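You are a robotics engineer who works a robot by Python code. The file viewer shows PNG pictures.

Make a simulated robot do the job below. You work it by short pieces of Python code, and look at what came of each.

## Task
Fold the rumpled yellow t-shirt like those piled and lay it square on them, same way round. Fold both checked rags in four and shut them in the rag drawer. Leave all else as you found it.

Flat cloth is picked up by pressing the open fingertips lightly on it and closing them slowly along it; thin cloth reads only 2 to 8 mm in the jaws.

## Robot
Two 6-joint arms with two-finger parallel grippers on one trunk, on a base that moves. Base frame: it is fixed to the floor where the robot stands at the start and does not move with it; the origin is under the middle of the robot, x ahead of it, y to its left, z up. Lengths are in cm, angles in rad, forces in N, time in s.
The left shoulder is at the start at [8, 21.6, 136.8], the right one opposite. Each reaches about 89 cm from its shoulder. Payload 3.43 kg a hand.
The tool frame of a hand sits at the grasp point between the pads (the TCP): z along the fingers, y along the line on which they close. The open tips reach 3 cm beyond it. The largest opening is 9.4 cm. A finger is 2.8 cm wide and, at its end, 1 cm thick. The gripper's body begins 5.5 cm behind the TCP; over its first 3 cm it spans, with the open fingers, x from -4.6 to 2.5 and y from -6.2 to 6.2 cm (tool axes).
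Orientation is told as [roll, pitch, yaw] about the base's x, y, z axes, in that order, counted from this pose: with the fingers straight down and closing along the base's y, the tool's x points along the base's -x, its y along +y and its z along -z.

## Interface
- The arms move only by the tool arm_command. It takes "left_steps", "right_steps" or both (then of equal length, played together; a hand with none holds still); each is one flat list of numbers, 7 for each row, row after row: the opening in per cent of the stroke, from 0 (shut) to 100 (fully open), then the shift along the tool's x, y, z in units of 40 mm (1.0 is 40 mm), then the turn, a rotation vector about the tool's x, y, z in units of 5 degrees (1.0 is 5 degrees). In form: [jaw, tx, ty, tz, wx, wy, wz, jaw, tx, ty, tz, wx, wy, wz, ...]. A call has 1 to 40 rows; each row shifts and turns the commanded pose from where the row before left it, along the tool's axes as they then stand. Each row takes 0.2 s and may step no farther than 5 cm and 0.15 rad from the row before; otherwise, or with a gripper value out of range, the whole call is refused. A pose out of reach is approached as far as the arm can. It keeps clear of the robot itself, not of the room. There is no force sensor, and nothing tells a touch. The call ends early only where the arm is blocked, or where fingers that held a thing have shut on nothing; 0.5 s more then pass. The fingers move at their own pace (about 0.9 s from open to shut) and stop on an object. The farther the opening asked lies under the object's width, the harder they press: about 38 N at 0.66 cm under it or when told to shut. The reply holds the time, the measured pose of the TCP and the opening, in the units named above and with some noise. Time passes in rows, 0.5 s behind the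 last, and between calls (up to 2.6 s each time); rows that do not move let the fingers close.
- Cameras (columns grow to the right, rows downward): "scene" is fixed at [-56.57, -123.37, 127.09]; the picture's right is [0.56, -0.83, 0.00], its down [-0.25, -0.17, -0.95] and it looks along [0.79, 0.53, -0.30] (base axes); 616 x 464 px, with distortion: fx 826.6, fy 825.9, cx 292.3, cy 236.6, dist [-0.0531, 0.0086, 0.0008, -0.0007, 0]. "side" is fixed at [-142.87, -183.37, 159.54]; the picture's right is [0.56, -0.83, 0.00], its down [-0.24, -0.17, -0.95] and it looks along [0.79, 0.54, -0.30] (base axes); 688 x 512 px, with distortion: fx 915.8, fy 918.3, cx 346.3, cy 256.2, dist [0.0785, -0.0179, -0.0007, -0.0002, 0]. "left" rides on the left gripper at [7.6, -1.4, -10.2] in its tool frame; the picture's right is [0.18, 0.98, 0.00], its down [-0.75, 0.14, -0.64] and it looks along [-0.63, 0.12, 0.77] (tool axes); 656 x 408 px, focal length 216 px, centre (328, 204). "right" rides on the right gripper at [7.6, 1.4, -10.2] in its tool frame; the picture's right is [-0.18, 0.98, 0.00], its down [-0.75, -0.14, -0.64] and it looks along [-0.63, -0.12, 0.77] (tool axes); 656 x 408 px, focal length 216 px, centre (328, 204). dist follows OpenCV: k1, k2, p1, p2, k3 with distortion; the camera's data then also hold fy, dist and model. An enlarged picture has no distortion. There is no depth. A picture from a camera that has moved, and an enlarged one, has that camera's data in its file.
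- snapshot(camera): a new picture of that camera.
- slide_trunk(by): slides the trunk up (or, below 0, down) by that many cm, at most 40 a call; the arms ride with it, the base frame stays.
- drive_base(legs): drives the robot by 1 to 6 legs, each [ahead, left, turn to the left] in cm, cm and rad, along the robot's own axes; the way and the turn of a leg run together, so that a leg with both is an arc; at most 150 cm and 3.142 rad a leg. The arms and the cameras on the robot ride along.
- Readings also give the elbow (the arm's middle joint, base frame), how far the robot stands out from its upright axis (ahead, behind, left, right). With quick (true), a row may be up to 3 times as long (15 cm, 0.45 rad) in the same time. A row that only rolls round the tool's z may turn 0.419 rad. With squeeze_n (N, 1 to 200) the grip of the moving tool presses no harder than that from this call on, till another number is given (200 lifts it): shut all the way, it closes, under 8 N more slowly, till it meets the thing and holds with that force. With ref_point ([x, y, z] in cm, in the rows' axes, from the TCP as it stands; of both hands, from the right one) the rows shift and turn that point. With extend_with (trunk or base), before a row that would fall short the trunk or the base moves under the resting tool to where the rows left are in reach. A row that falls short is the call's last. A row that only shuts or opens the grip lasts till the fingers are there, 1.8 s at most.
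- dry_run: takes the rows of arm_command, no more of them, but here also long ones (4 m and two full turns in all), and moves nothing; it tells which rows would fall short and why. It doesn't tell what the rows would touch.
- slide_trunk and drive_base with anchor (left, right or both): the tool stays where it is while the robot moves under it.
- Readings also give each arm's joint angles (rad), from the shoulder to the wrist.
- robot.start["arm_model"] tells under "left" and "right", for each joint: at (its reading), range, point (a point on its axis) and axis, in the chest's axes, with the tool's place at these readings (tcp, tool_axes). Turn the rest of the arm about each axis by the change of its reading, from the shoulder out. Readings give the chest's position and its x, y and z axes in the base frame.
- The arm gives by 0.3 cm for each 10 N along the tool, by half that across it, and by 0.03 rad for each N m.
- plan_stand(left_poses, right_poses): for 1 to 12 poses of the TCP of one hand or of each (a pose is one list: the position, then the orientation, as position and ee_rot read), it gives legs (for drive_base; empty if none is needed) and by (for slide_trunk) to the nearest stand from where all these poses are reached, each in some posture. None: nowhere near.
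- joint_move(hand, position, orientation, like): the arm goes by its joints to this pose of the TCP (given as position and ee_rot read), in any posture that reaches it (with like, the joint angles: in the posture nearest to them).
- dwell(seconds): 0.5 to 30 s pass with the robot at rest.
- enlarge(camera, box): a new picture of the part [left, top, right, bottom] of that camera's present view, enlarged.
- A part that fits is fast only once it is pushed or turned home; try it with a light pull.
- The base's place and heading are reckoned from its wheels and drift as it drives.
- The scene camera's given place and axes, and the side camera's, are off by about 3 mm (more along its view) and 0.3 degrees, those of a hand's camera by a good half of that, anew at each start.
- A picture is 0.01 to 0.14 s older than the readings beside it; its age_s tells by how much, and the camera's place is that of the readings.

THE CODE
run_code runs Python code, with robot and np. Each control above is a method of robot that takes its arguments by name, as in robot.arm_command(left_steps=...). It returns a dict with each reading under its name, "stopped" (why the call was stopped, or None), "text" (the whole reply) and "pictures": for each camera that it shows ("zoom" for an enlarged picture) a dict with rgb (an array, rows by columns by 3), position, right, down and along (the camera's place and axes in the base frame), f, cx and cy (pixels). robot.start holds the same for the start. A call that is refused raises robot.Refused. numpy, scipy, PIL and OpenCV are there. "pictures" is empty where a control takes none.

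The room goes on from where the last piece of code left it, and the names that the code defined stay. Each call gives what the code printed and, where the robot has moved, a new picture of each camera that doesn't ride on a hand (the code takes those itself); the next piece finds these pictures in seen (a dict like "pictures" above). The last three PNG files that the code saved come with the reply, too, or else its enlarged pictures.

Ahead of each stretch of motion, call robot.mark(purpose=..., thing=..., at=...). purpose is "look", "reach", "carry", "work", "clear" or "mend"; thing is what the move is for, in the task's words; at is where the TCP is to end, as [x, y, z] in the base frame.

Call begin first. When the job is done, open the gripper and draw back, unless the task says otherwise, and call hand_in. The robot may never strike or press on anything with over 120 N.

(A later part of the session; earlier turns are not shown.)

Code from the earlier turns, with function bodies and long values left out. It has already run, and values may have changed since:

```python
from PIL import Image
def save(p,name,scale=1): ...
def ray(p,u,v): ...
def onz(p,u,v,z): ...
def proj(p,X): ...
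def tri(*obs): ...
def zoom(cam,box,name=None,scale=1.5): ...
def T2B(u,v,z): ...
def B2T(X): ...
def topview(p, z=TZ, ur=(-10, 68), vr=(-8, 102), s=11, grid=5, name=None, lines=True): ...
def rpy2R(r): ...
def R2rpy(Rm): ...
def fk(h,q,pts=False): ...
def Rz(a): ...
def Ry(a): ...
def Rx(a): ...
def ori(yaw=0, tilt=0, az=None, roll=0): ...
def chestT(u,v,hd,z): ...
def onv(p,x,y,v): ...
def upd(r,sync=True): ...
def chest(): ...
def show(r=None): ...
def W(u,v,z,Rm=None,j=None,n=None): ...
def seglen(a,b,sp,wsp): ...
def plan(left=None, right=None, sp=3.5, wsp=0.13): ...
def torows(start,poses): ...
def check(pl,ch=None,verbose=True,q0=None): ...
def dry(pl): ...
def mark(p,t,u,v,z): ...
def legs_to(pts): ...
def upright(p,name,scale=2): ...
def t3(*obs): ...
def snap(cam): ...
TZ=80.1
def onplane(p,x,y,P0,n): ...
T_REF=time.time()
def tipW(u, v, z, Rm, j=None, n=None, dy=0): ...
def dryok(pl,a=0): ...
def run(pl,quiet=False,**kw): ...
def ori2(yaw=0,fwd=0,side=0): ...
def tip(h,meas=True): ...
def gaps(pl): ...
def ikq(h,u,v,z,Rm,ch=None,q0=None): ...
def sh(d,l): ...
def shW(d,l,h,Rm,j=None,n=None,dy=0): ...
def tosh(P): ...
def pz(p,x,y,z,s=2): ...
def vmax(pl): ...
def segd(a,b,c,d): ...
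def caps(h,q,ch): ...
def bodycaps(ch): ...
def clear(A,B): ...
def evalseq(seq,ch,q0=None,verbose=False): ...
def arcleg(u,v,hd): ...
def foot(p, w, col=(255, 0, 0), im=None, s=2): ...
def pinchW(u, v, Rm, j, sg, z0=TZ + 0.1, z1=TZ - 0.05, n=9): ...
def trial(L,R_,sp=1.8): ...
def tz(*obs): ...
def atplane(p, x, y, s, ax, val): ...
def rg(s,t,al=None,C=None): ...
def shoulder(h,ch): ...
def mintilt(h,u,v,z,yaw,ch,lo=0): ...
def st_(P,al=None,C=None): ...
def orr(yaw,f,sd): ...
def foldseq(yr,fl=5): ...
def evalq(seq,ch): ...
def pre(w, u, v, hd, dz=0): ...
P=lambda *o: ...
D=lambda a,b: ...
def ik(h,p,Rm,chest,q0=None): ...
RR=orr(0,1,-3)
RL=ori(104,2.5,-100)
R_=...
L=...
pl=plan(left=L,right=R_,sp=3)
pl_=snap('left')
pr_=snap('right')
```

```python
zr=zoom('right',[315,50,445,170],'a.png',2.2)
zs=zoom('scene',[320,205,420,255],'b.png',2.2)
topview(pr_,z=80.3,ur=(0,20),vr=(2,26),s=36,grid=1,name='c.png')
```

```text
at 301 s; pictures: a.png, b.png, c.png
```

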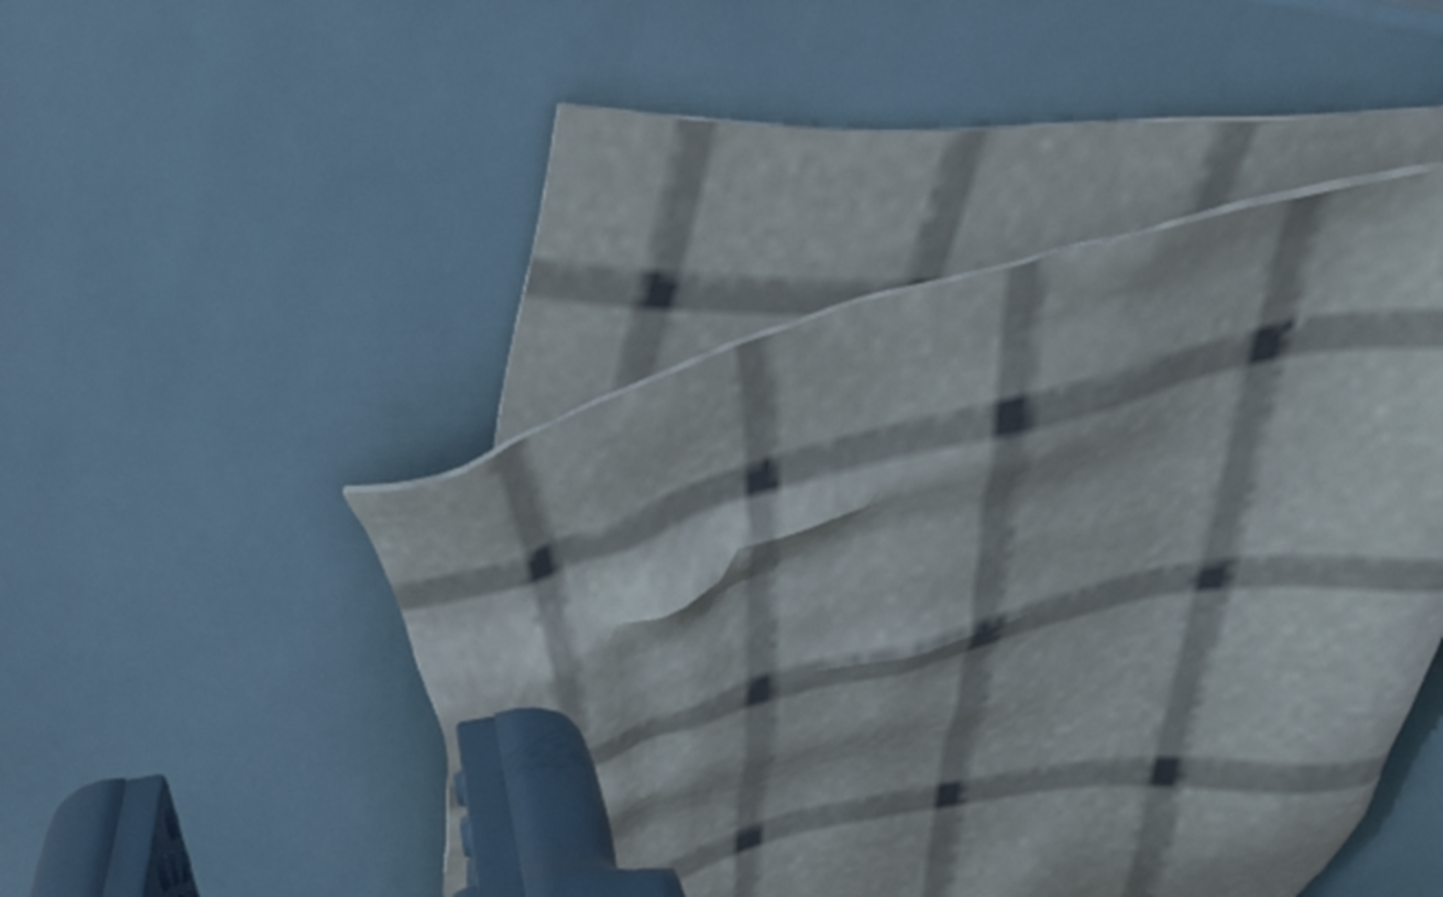

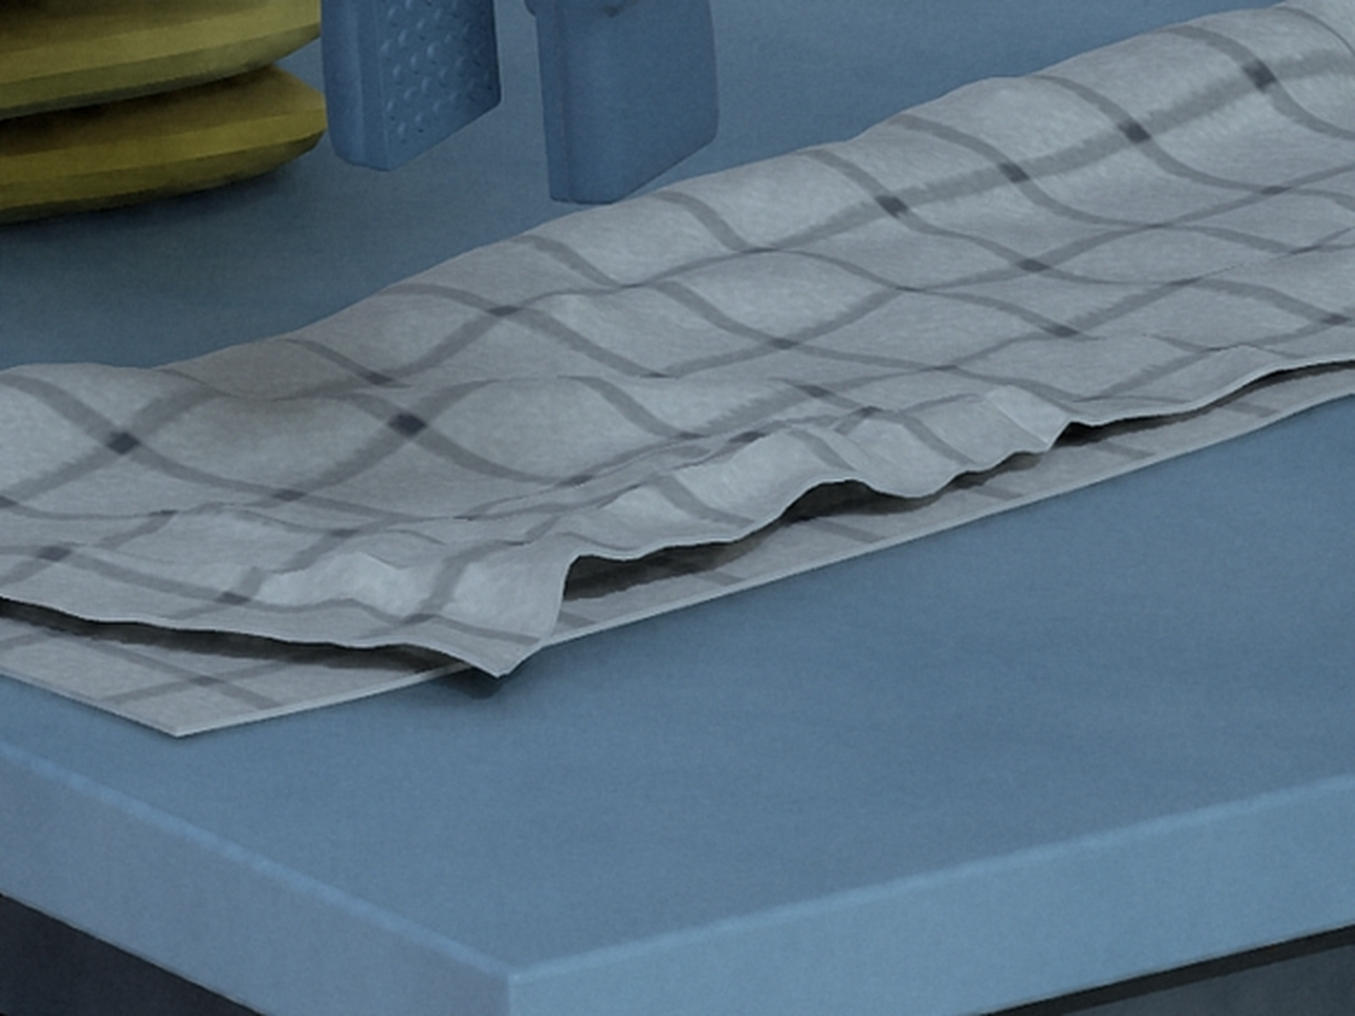

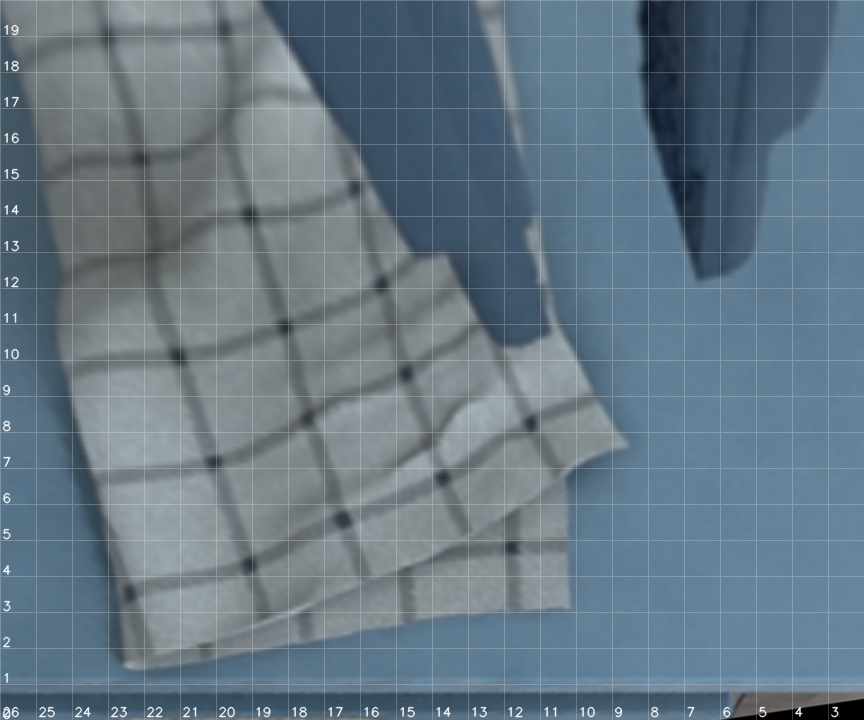

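```python
print(tz((zr,346,490,2.2),(zs,499,676,2.2)),pz(zr,495,448,80.3,2.2),pz(zr,558,103,80.3,2.2),tz((zr,558,103,2.2),(zs,178,736,2.2)))
mark('mend','white checked rag',7.8,10.4,83)
RR=ori(8,3,98)
Rp=pinchW(8.0,9.1,RR,32,1,z0=TZ+.12,z1=TZ-.02,n=7)
Image.fromarray(foot(zr,Rp[0],s=2.2)).save('a.png')
pl=plan(right=[tipW(8,9.1,83.5,RR,j=32),dict(Rp[0],n=3),Rp[1],dict(p=None,R=None,j=0,n=2)],sp=3)
if check(pl): run(pl)
zr2=zoom('right',[250,60,430,200],'b.png',1.8)
zs=zoom('scene',[290,195,420,255],'c.png',2)
```

```text
(array([ 7.25,  8.83, 80.27]), array([0.42, 0.42])) [ 6.9 10.4 80.3] [ 3.1 10.2 80.3] (array([ 3.01, 10.53, 79.6 ]), array([0.37, 0.37]))
right 14 rows; bad [] .. [] maxjump 0.11 qmin [-0.26  0.02  1.83  0.05 -1.98 -0.42] qmax [-0.21  0.05  2.01  0.06 -1.87 -0.28] elbow zmin 98.0 umin -23.0
left uvz [41.75 23.92 87.44] rpy [  0.8   2.3 103.9] w 3.92 q [-0.1   0.76  0.    0.84  0.04 -1.58  2.33] elbow [ 14.  40. 111.]
right uvz [ 7.85 10.3  83.24] rpy [ 2.7 -0.3  7.7] w 0.0 q [-0.26  0.02  0.    1.85  0.05 -1.87 -0.27] elbow [-23.  14.  98.]
t 303.9 stopped None base [-25.9  37.8] -23.8 chest z 134.28
at 304 s; pictures: scene, side, a.png, b.png, c.png
```

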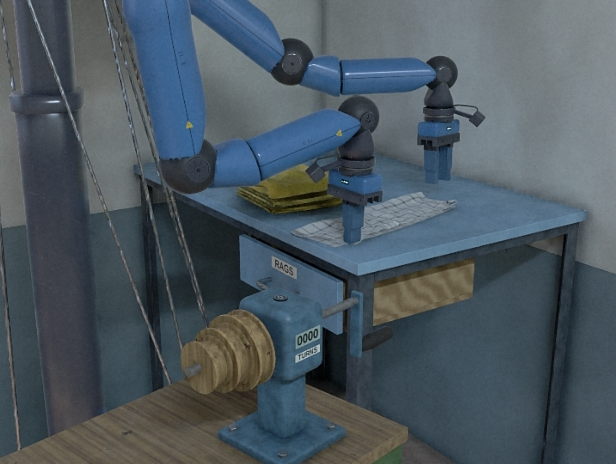

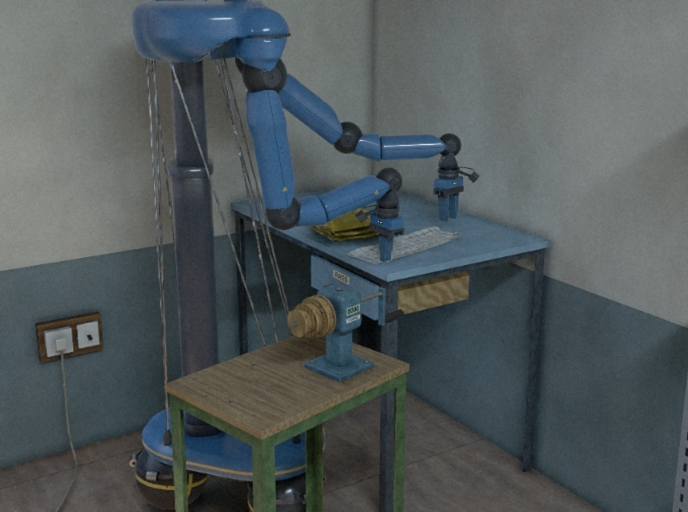

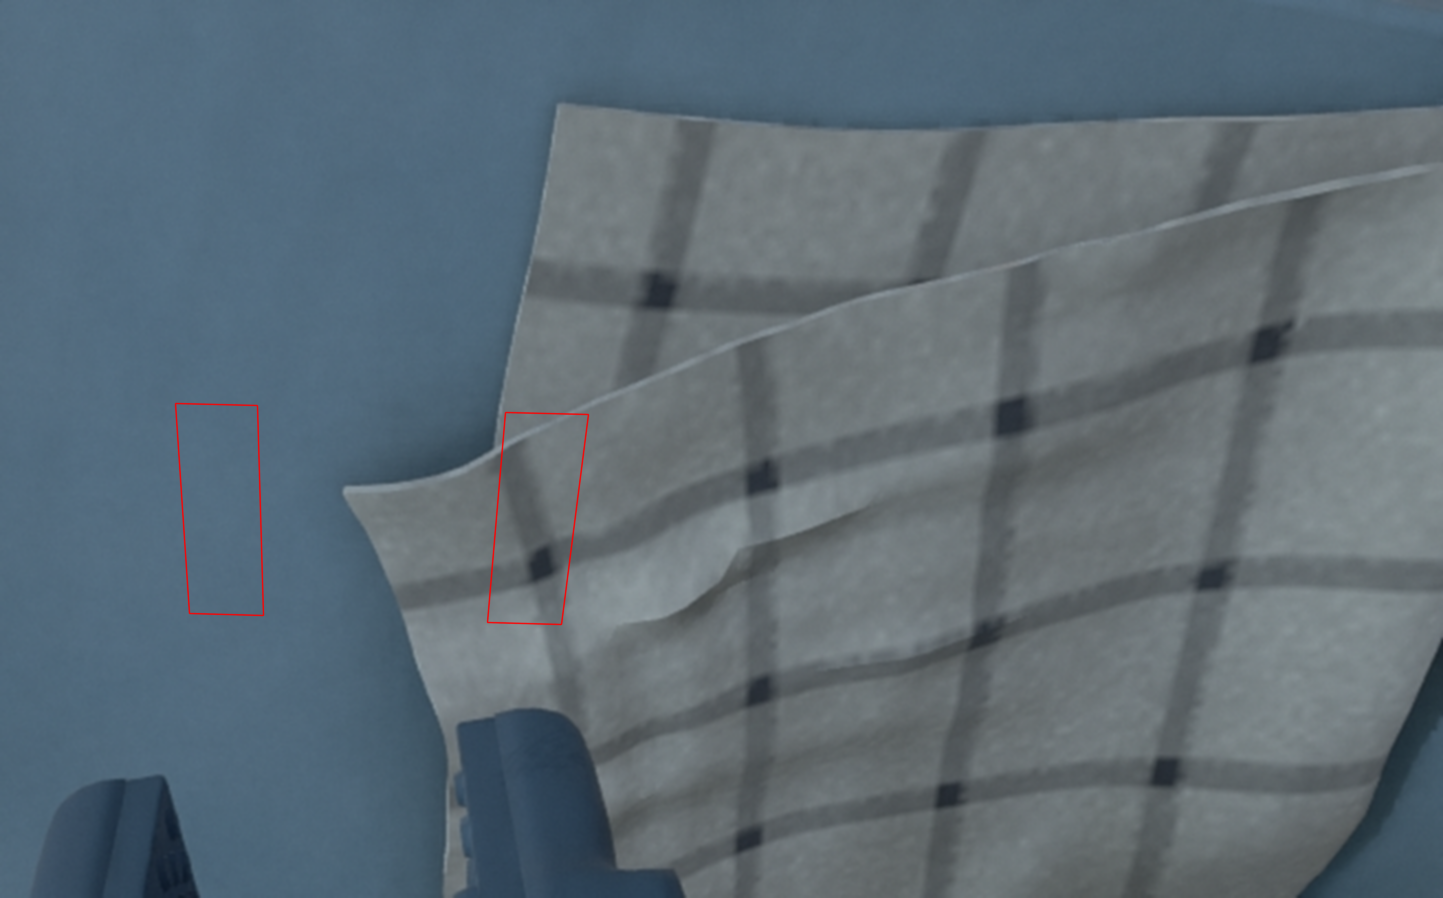

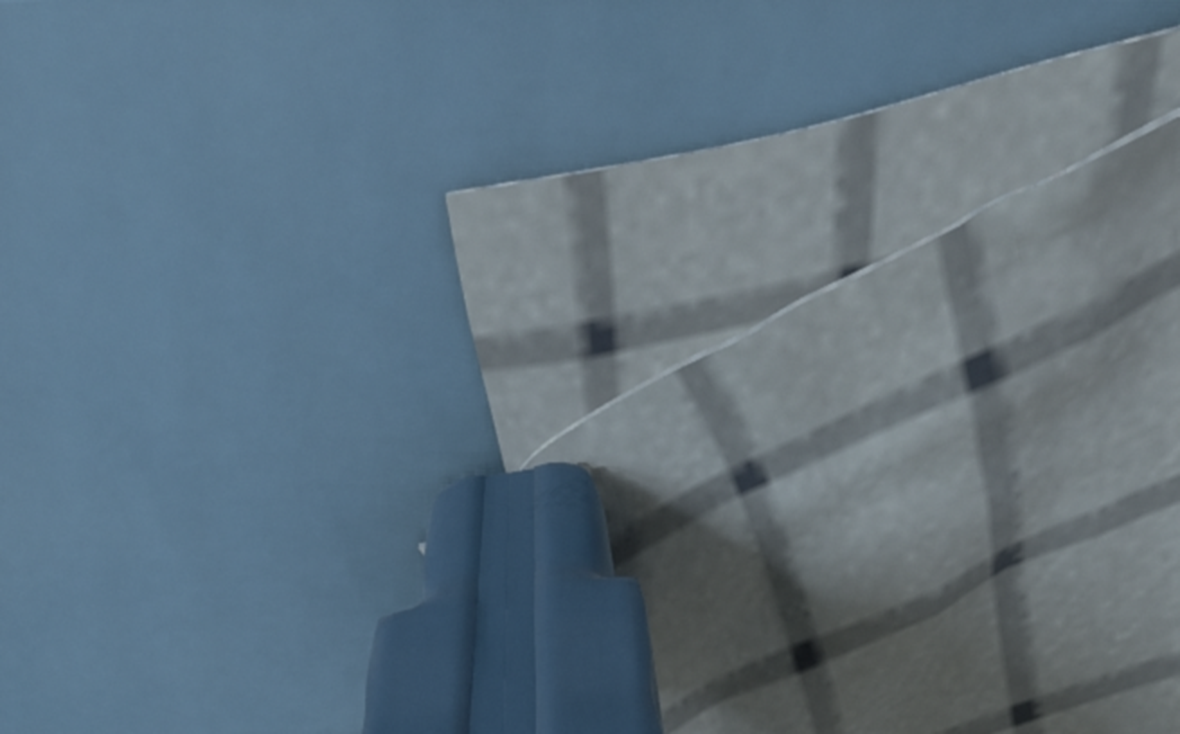

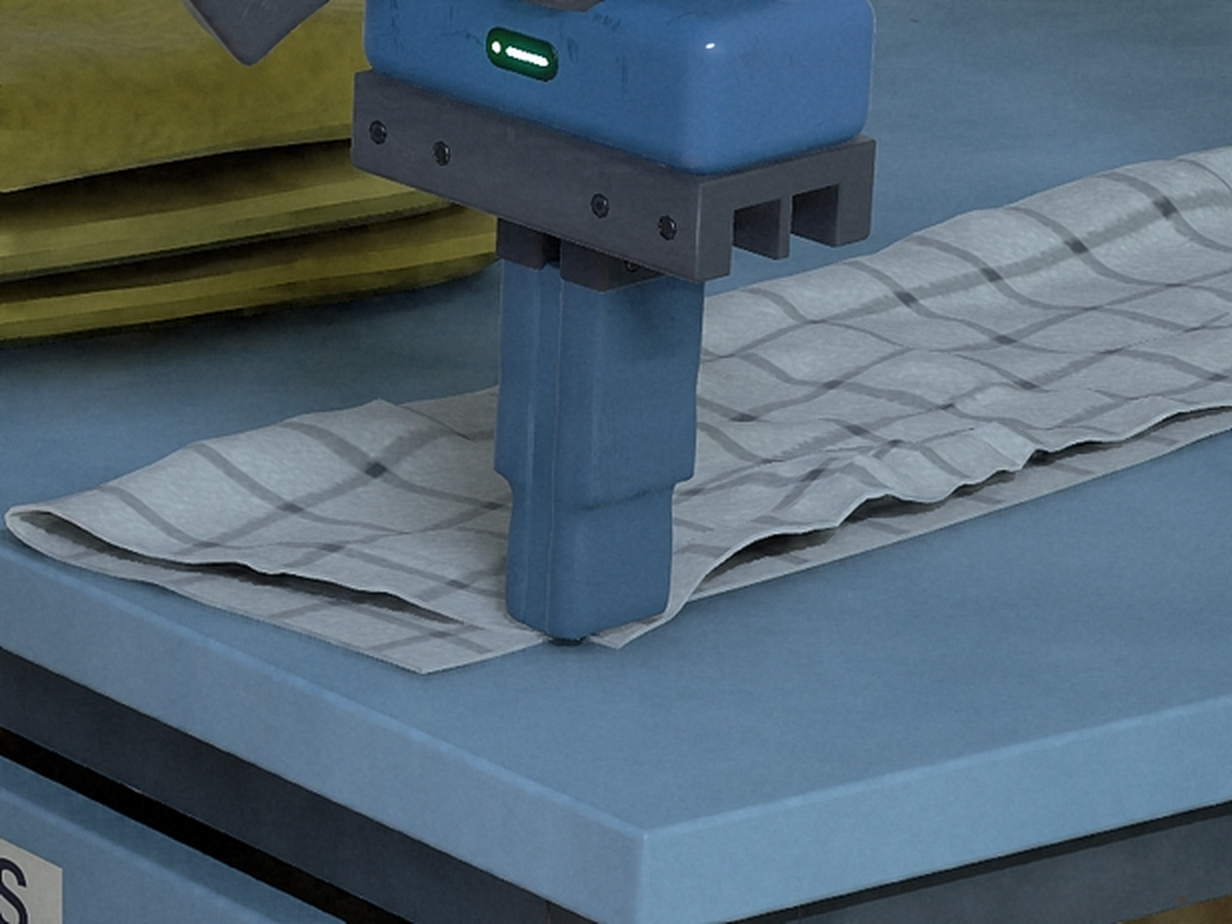

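```python
RR=ori(8,15,98)
t0=tip('right');print(t0)
# the outer edge of the shut tips is at dy=-0.85
R_=[tipW(7.85,9.45,TZ+.02,RR,j=0,n=3,dy=-.85),tipW(5.7,9.45,TZ+.02,RR,n=4,dy=-.85)]
pl=plan(right=R_)
if check(pl): run(pl)
pr_=snap('right')
zr2=zoom('right',[250,60,470,200],'b.png',1.8)
zs=zoom('scene',[280,195,420,255],'c.png',2)
```

```text
[ 7.84172103 10.44228071 80.24335035]
right 7 rows; bad [] .. [] maxjump 0.07 qmin [-0.22  0.01  1.77  0.12 -1.94 -0.36] qmax [-0.12  0.06  1.83  0.26 -1.89 -0.3 ] elbow zmin 98.0 umin -24.0
left uvz [41.77 23.93 87.43] rpy [  0.9   2.3 103.9] w 3.92 q [-0.1   0.76  0.    0.84  0.04 -1.58  2.33] elbow [ 14.  40. 111.]
right uvz [ 5.72  9.5  83.3 ] rpy [14.8 -0.1  7.7] w 0.0 q [-0.12  0.    0.    1.84  0.25 -1.94 -0.35] elbow [-24.  14.  98.]
t 305.6 stopped None base [-25.9  37.8] -23.8 chest z 134.28
at 306 s; pictures: scene, side, b.png, c.png
```

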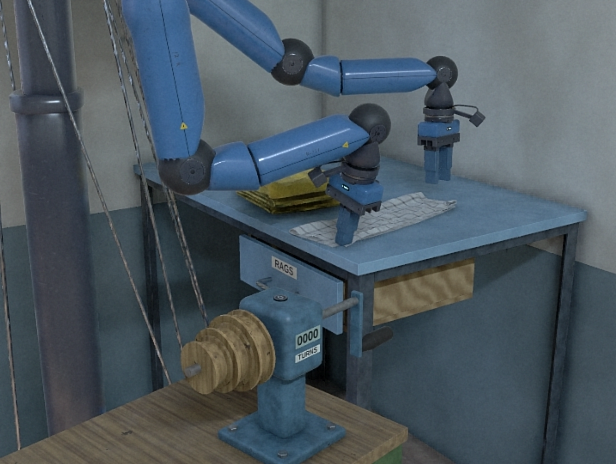

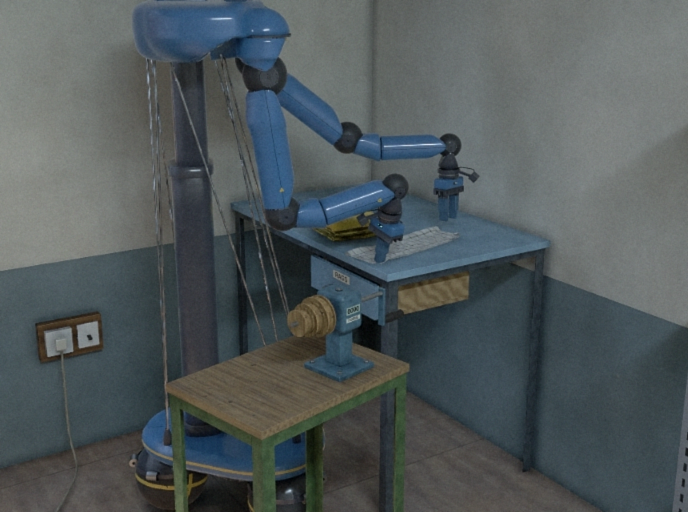

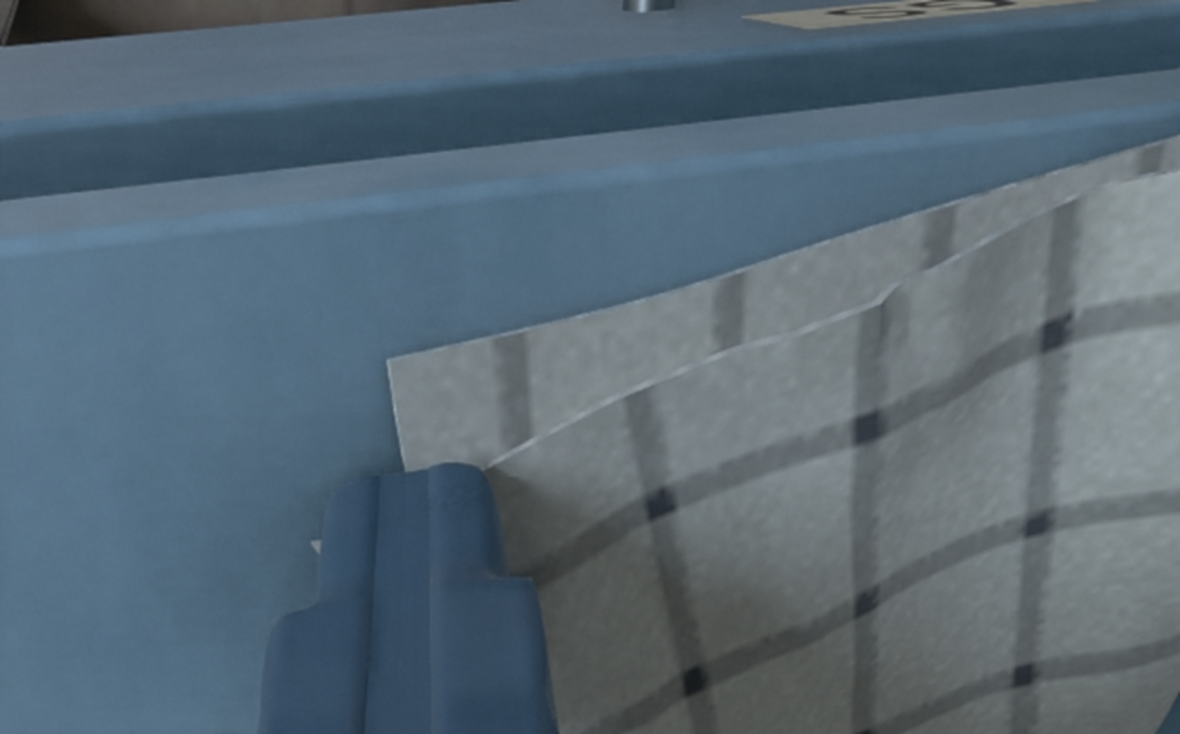

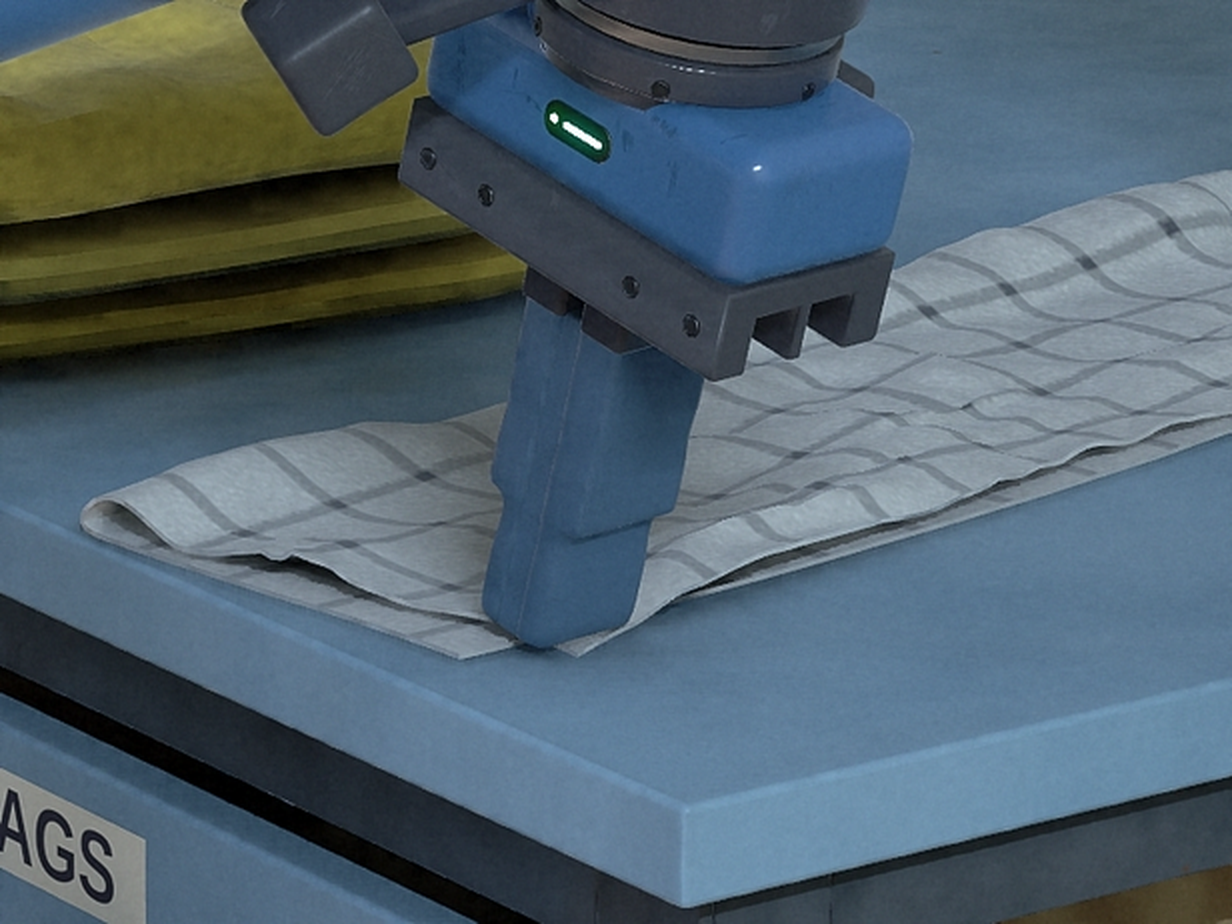

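```python
import time,inspect
print((time.time()-T_REF)/60)
show()
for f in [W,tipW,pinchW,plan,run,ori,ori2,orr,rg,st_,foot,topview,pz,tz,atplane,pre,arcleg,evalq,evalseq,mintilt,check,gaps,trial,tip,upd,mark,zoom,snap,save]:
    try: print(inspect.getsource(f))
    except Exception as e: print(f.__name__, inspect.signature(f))
```

```text
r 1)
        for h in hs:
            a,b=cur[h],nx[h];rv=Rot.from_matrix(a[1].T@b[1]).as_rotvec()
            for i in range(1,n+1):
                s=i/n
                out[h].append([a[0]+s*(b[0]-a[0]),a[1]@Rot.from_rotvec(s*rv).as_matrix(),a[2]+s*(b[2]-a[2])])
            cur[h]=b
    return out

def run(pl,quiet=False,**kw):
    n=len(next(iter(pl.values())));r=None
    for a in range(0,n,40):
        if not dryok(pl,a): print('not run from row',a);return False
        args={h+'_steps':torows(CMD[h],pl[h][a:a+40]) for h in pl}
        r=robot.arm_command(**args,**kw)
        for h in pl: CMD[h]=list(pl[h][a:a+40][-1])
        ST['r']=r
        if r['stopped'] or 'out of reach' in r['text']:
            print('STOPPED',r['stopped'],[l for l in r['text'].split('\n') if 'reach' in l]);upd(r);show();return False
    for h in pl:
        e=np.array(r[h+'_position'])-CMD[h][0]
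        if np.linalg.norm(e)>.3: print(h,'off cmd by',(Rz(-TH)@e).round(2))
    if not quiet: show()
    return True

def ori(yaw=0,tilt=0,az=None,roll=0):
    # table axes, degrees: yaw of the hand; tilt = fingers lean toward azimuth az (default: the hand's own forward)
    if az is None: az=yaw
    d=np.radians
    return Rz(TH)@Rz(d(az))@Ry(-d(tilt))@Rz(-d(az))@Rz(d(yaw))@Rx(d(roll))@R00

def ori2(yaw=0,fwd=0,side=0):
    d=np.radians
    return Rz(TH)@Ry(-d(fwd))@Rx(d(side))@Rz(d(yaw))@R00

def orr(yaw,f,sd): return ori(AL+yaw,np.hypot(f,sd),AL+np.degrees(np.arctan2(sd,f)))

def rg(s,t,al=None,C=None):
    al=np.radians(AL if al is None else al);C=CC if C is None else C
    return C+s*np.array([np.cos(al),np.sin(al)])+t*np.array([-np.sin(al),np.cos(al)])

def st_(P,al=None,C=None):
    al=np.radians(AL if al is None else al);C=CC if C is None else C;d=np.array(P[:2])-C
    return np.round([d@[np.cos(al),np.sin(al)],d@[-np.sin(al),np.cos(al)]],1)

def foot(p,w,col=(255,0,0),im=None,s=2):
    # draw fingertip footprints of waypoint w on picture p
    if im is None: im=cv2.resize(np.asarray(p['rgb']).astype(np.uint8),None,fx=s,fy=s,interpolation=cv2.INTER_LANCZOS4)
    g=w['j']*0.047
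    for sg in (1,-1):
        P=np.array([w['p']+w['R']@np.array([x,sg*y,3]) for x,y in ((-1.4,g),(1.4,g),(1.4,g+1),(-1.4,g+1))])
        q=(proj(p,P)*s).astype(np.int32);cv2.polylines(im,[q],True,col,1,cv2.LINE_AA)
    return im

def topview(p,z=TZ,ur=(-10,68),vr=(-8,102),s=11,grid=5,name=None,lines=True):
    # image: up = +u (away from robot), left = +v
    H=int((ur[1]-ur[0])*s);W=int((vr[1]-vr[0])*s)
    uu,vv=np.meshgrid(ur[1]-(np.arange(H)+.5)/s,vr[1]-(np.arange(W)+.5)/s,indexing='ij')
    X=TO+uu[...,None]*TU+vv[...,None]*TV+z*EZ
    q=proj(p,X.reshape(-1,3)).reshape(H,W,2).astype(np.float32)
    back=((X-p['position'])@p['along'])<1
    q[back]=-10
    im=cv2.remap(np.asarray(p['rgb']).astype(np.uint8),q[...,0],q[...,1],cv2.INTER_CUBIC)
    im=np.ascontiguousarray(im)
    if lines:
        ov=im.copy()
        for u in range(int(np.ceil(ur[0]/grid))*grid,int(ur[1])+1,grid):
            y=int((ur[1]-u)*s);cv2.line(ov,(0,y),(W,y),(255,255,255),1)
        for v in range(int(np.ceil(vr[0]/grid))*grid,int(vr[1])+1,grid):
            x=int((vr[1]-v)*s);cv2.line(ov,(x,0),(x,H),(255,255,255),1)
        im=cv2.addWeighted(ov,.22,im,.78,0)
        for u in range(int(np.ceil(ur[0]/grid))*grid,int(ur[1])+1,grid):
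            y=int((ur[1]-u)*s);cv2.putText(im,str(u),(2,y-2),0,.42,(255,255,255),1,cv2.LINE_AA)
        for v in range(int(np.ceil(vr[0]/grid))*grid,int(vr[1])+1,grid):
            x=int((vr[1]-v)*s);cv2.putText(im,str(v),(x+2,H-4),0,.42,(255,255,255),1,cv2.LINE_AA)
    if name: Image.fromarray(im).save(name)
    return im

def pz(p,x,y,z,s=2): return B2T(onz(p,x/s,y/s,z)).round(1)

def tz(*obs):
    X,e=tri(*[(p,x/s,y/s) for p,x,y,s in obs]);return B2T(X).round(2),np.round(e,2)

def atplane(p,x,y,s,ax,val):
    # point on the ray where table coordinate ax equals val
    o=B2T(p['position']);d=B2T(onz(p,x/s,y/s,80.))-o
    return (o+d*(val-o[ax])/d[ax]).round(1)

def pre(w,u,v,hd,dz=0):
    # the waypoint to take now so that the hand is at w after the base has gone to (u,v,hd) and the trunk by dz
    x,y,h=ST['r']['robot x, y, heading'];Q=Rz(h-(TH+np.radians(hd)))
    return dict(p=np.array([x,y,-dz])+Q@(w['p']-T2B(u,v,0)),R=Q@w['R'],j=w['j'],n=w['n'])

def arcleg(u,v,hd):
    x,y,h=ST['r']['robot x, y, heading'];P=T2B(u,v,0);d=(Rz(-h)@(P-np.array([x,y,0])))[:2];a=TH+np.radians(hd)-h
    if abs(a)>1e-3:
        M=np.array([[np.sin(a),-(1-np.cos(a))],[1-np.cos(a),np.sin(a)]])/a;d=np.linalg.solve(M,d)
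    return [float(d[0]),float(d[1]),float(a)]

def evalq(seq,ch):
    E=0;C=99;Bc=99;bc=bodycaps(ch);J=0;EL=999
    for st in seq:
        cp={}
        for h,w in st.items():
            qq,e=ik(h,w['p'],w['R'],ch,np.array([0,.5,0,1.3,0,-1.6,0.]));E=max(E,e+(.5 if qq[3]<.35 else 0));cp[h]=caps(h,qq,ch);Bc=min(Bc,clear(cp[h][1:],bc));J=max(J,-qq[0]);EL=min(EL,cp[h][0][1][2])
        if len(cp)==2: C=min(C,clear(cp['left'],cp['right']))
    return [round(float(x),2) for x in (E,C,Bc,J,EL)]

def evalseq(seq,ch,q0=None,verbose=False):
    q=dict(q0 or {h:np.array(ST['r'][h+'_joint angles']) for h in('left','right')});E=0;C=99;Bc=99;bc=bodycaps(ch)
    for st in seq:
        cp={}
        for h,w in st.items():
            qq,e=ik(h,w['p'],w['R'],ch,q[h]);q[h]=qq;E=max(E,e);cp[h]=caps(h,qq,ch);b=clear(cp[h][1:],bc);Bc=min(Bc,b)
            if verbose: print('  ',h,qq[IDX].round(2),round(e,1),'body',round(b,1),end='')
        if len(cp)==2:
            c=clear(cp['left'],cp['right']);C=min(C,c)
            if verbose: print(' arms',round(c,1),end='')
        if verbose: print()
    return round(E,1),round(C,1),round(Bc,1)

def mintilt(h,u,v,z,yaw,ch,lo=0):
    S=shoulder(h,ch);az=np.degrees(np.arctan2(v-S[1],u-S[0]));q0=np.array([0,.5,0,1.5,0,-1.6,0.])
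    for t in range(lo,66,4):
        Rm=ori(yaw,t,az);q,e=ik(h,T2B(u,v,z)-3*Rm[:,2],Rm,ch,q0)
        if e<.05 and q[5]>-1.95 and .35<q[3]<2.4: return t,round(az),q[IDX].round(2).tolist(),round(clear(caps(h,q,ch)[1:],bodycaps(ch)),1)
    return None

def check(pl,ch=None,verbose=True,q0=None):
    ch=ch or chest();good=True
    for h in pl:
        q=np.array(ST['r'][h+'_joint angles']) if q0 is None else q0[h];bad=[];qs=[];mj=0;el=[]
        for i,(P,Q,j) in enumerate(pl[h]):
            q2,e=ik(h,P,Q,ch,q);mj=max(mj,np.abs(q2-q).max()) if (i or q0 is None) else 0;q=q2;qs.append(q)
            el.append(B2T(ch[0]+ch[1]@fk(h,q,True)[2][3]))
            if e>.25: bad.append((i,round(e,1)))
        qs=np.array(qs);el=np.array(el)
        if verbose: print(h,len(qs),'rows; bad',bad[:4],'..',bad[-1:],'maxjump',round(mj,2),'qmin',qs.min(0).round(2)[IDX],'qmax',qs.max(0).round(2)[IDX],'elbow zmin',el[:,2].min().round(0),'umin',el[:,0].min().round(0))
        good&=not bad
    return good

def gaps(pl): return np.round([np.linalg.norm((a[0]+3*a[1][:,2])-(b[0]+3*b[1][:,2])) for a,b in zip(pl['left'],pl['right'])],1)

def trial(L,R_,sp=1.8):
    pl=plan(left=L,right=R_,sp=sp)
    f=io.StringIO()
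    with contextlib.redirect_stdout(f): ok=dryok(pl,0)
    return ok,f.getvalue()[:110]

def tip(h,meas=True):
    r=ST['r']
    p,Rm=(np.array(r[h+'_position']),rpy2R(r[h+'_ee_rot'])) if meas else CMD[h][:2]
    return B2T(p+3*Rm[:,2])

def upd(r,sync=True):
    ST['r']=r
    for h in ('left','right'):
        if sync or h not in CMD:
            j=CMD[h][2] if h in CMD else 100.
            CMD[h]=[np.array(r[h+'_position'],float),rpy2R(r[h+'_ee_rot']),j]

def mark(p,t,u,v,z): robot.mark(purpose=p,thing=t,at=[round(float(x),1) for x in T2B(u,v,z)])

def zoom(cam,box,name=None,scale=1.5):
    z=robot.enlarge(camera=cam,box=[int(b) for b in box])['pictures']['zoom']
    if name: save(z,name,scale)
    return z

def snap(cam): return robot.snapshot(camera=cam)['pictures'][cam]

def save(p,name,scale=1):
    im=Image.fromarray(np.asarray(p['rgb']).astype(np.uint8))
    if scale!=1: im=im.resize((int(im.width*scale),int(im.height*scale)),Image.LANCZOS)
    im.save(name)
at 306 s; pictures: none, as the robot has not moved
```

```python
print((time.time()-T_REF)/60)
show()
pr=snap('right');pl_=snap('left');save(pr,'a.png',2);save(pl_,'b.png',2)
topview(pl_,TZ+.3,(-2,50),(0,40),20,2,'c.png')
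print(tip('right'),tip('left'))
```

```text
105.20557267665863
left uvz [41.77 23.93 87.43] rpy [  0.9   2.3 103.9] w 3.92 q [-0.1   0.76  0.    0.84  0.04 -1.58  2.33] elbow [ 14.  40. 111.]
right uvz [ 5.72  9.5  83.3 ] rpy [14.8 -0.1  7.7] w 0.0 q [-0.12  0.    0.    1.84  0.25 -1.94 -0.35] elbow [-24.  14.  98.]
t 305.6 stopped None base [-25.9  37.8] -23.8 chest z 134.28
[ 5.62220582 10.26294519 80.39929918] [41.75307921 23.80112925 84.43278336]
at 306 s; pictures: a.png, b.png, c.png
```

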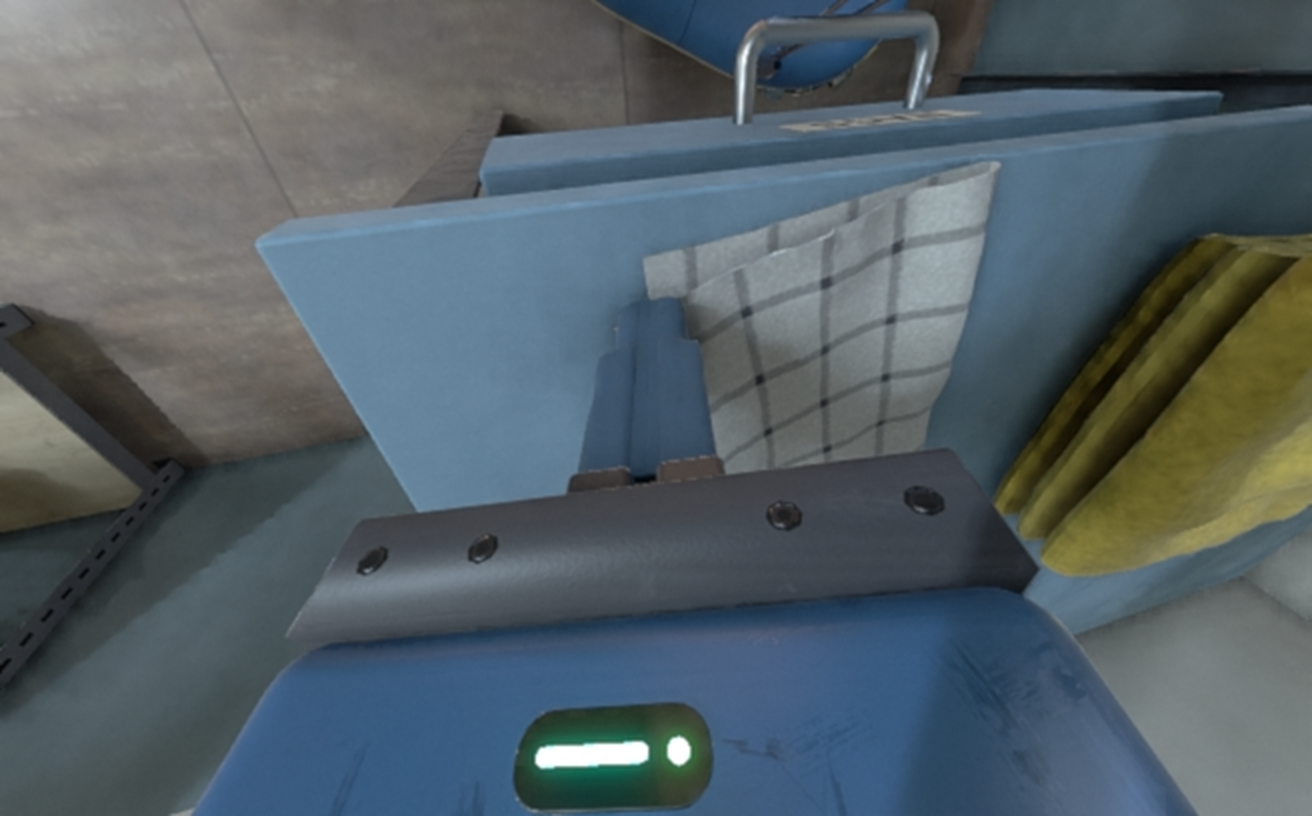

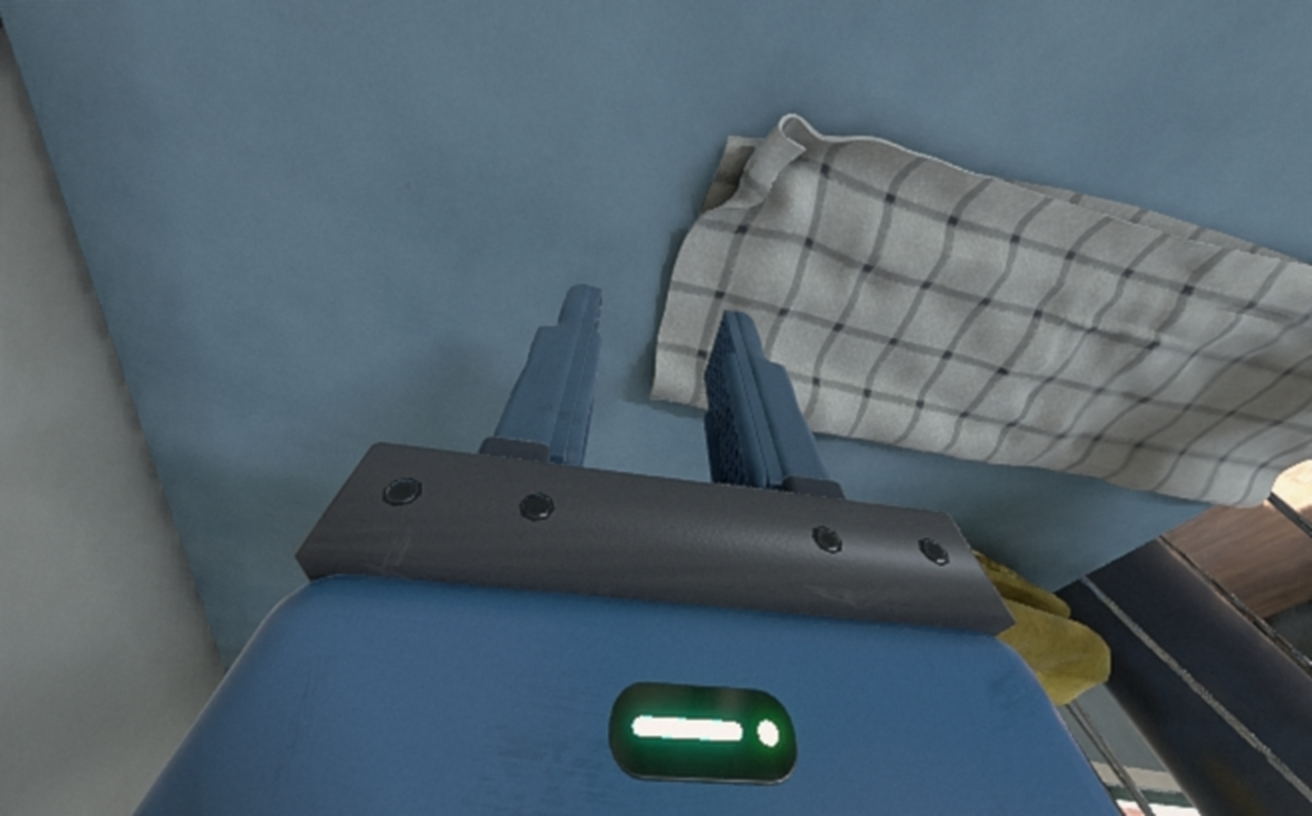

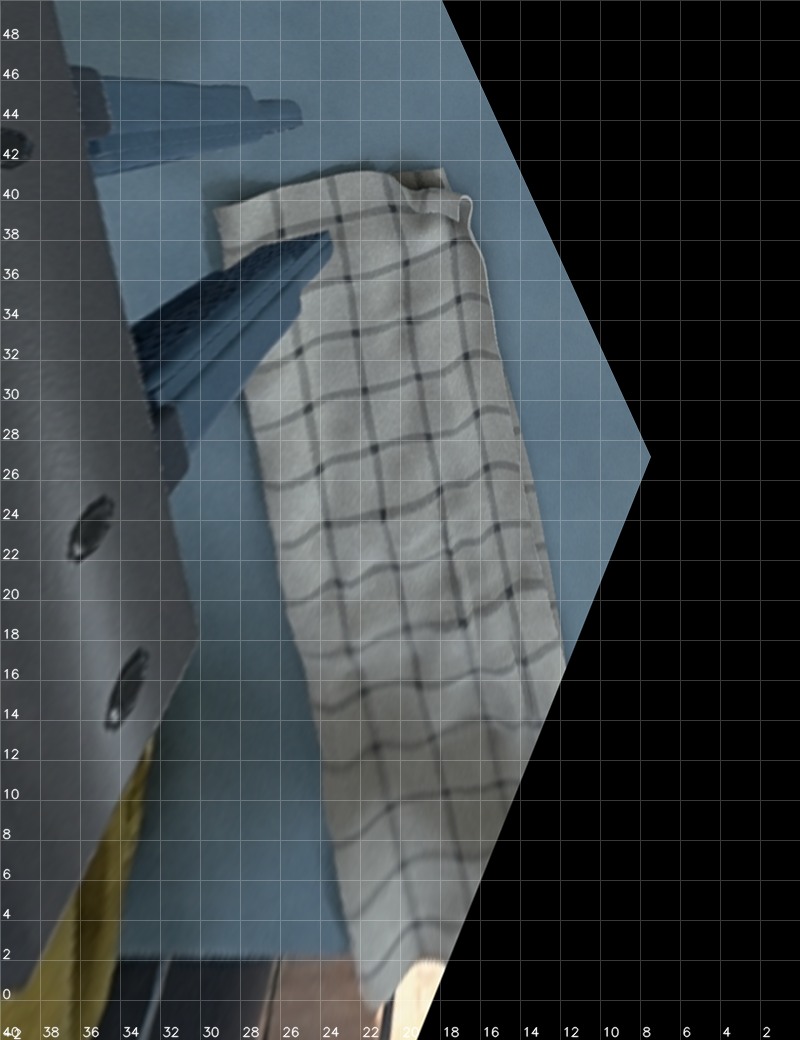

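```python
pr0=pr
topview(pr,TZ+.3,(-4,22),(0,32),30,2,'a.png')
zs=zoom('scene',[250,200,560,420],'b.png',1.6)
hz3=zoom('right',[220,0,500,130],'c.png',1.6)
print(np.asarray(zs['rgb']).shape,np.asarray(hz3['rgb']).shape)
```

```text
(462, 616, 3) (408, 656, 3)
at 306 s; pictures: a.png, b.png, c.png
```

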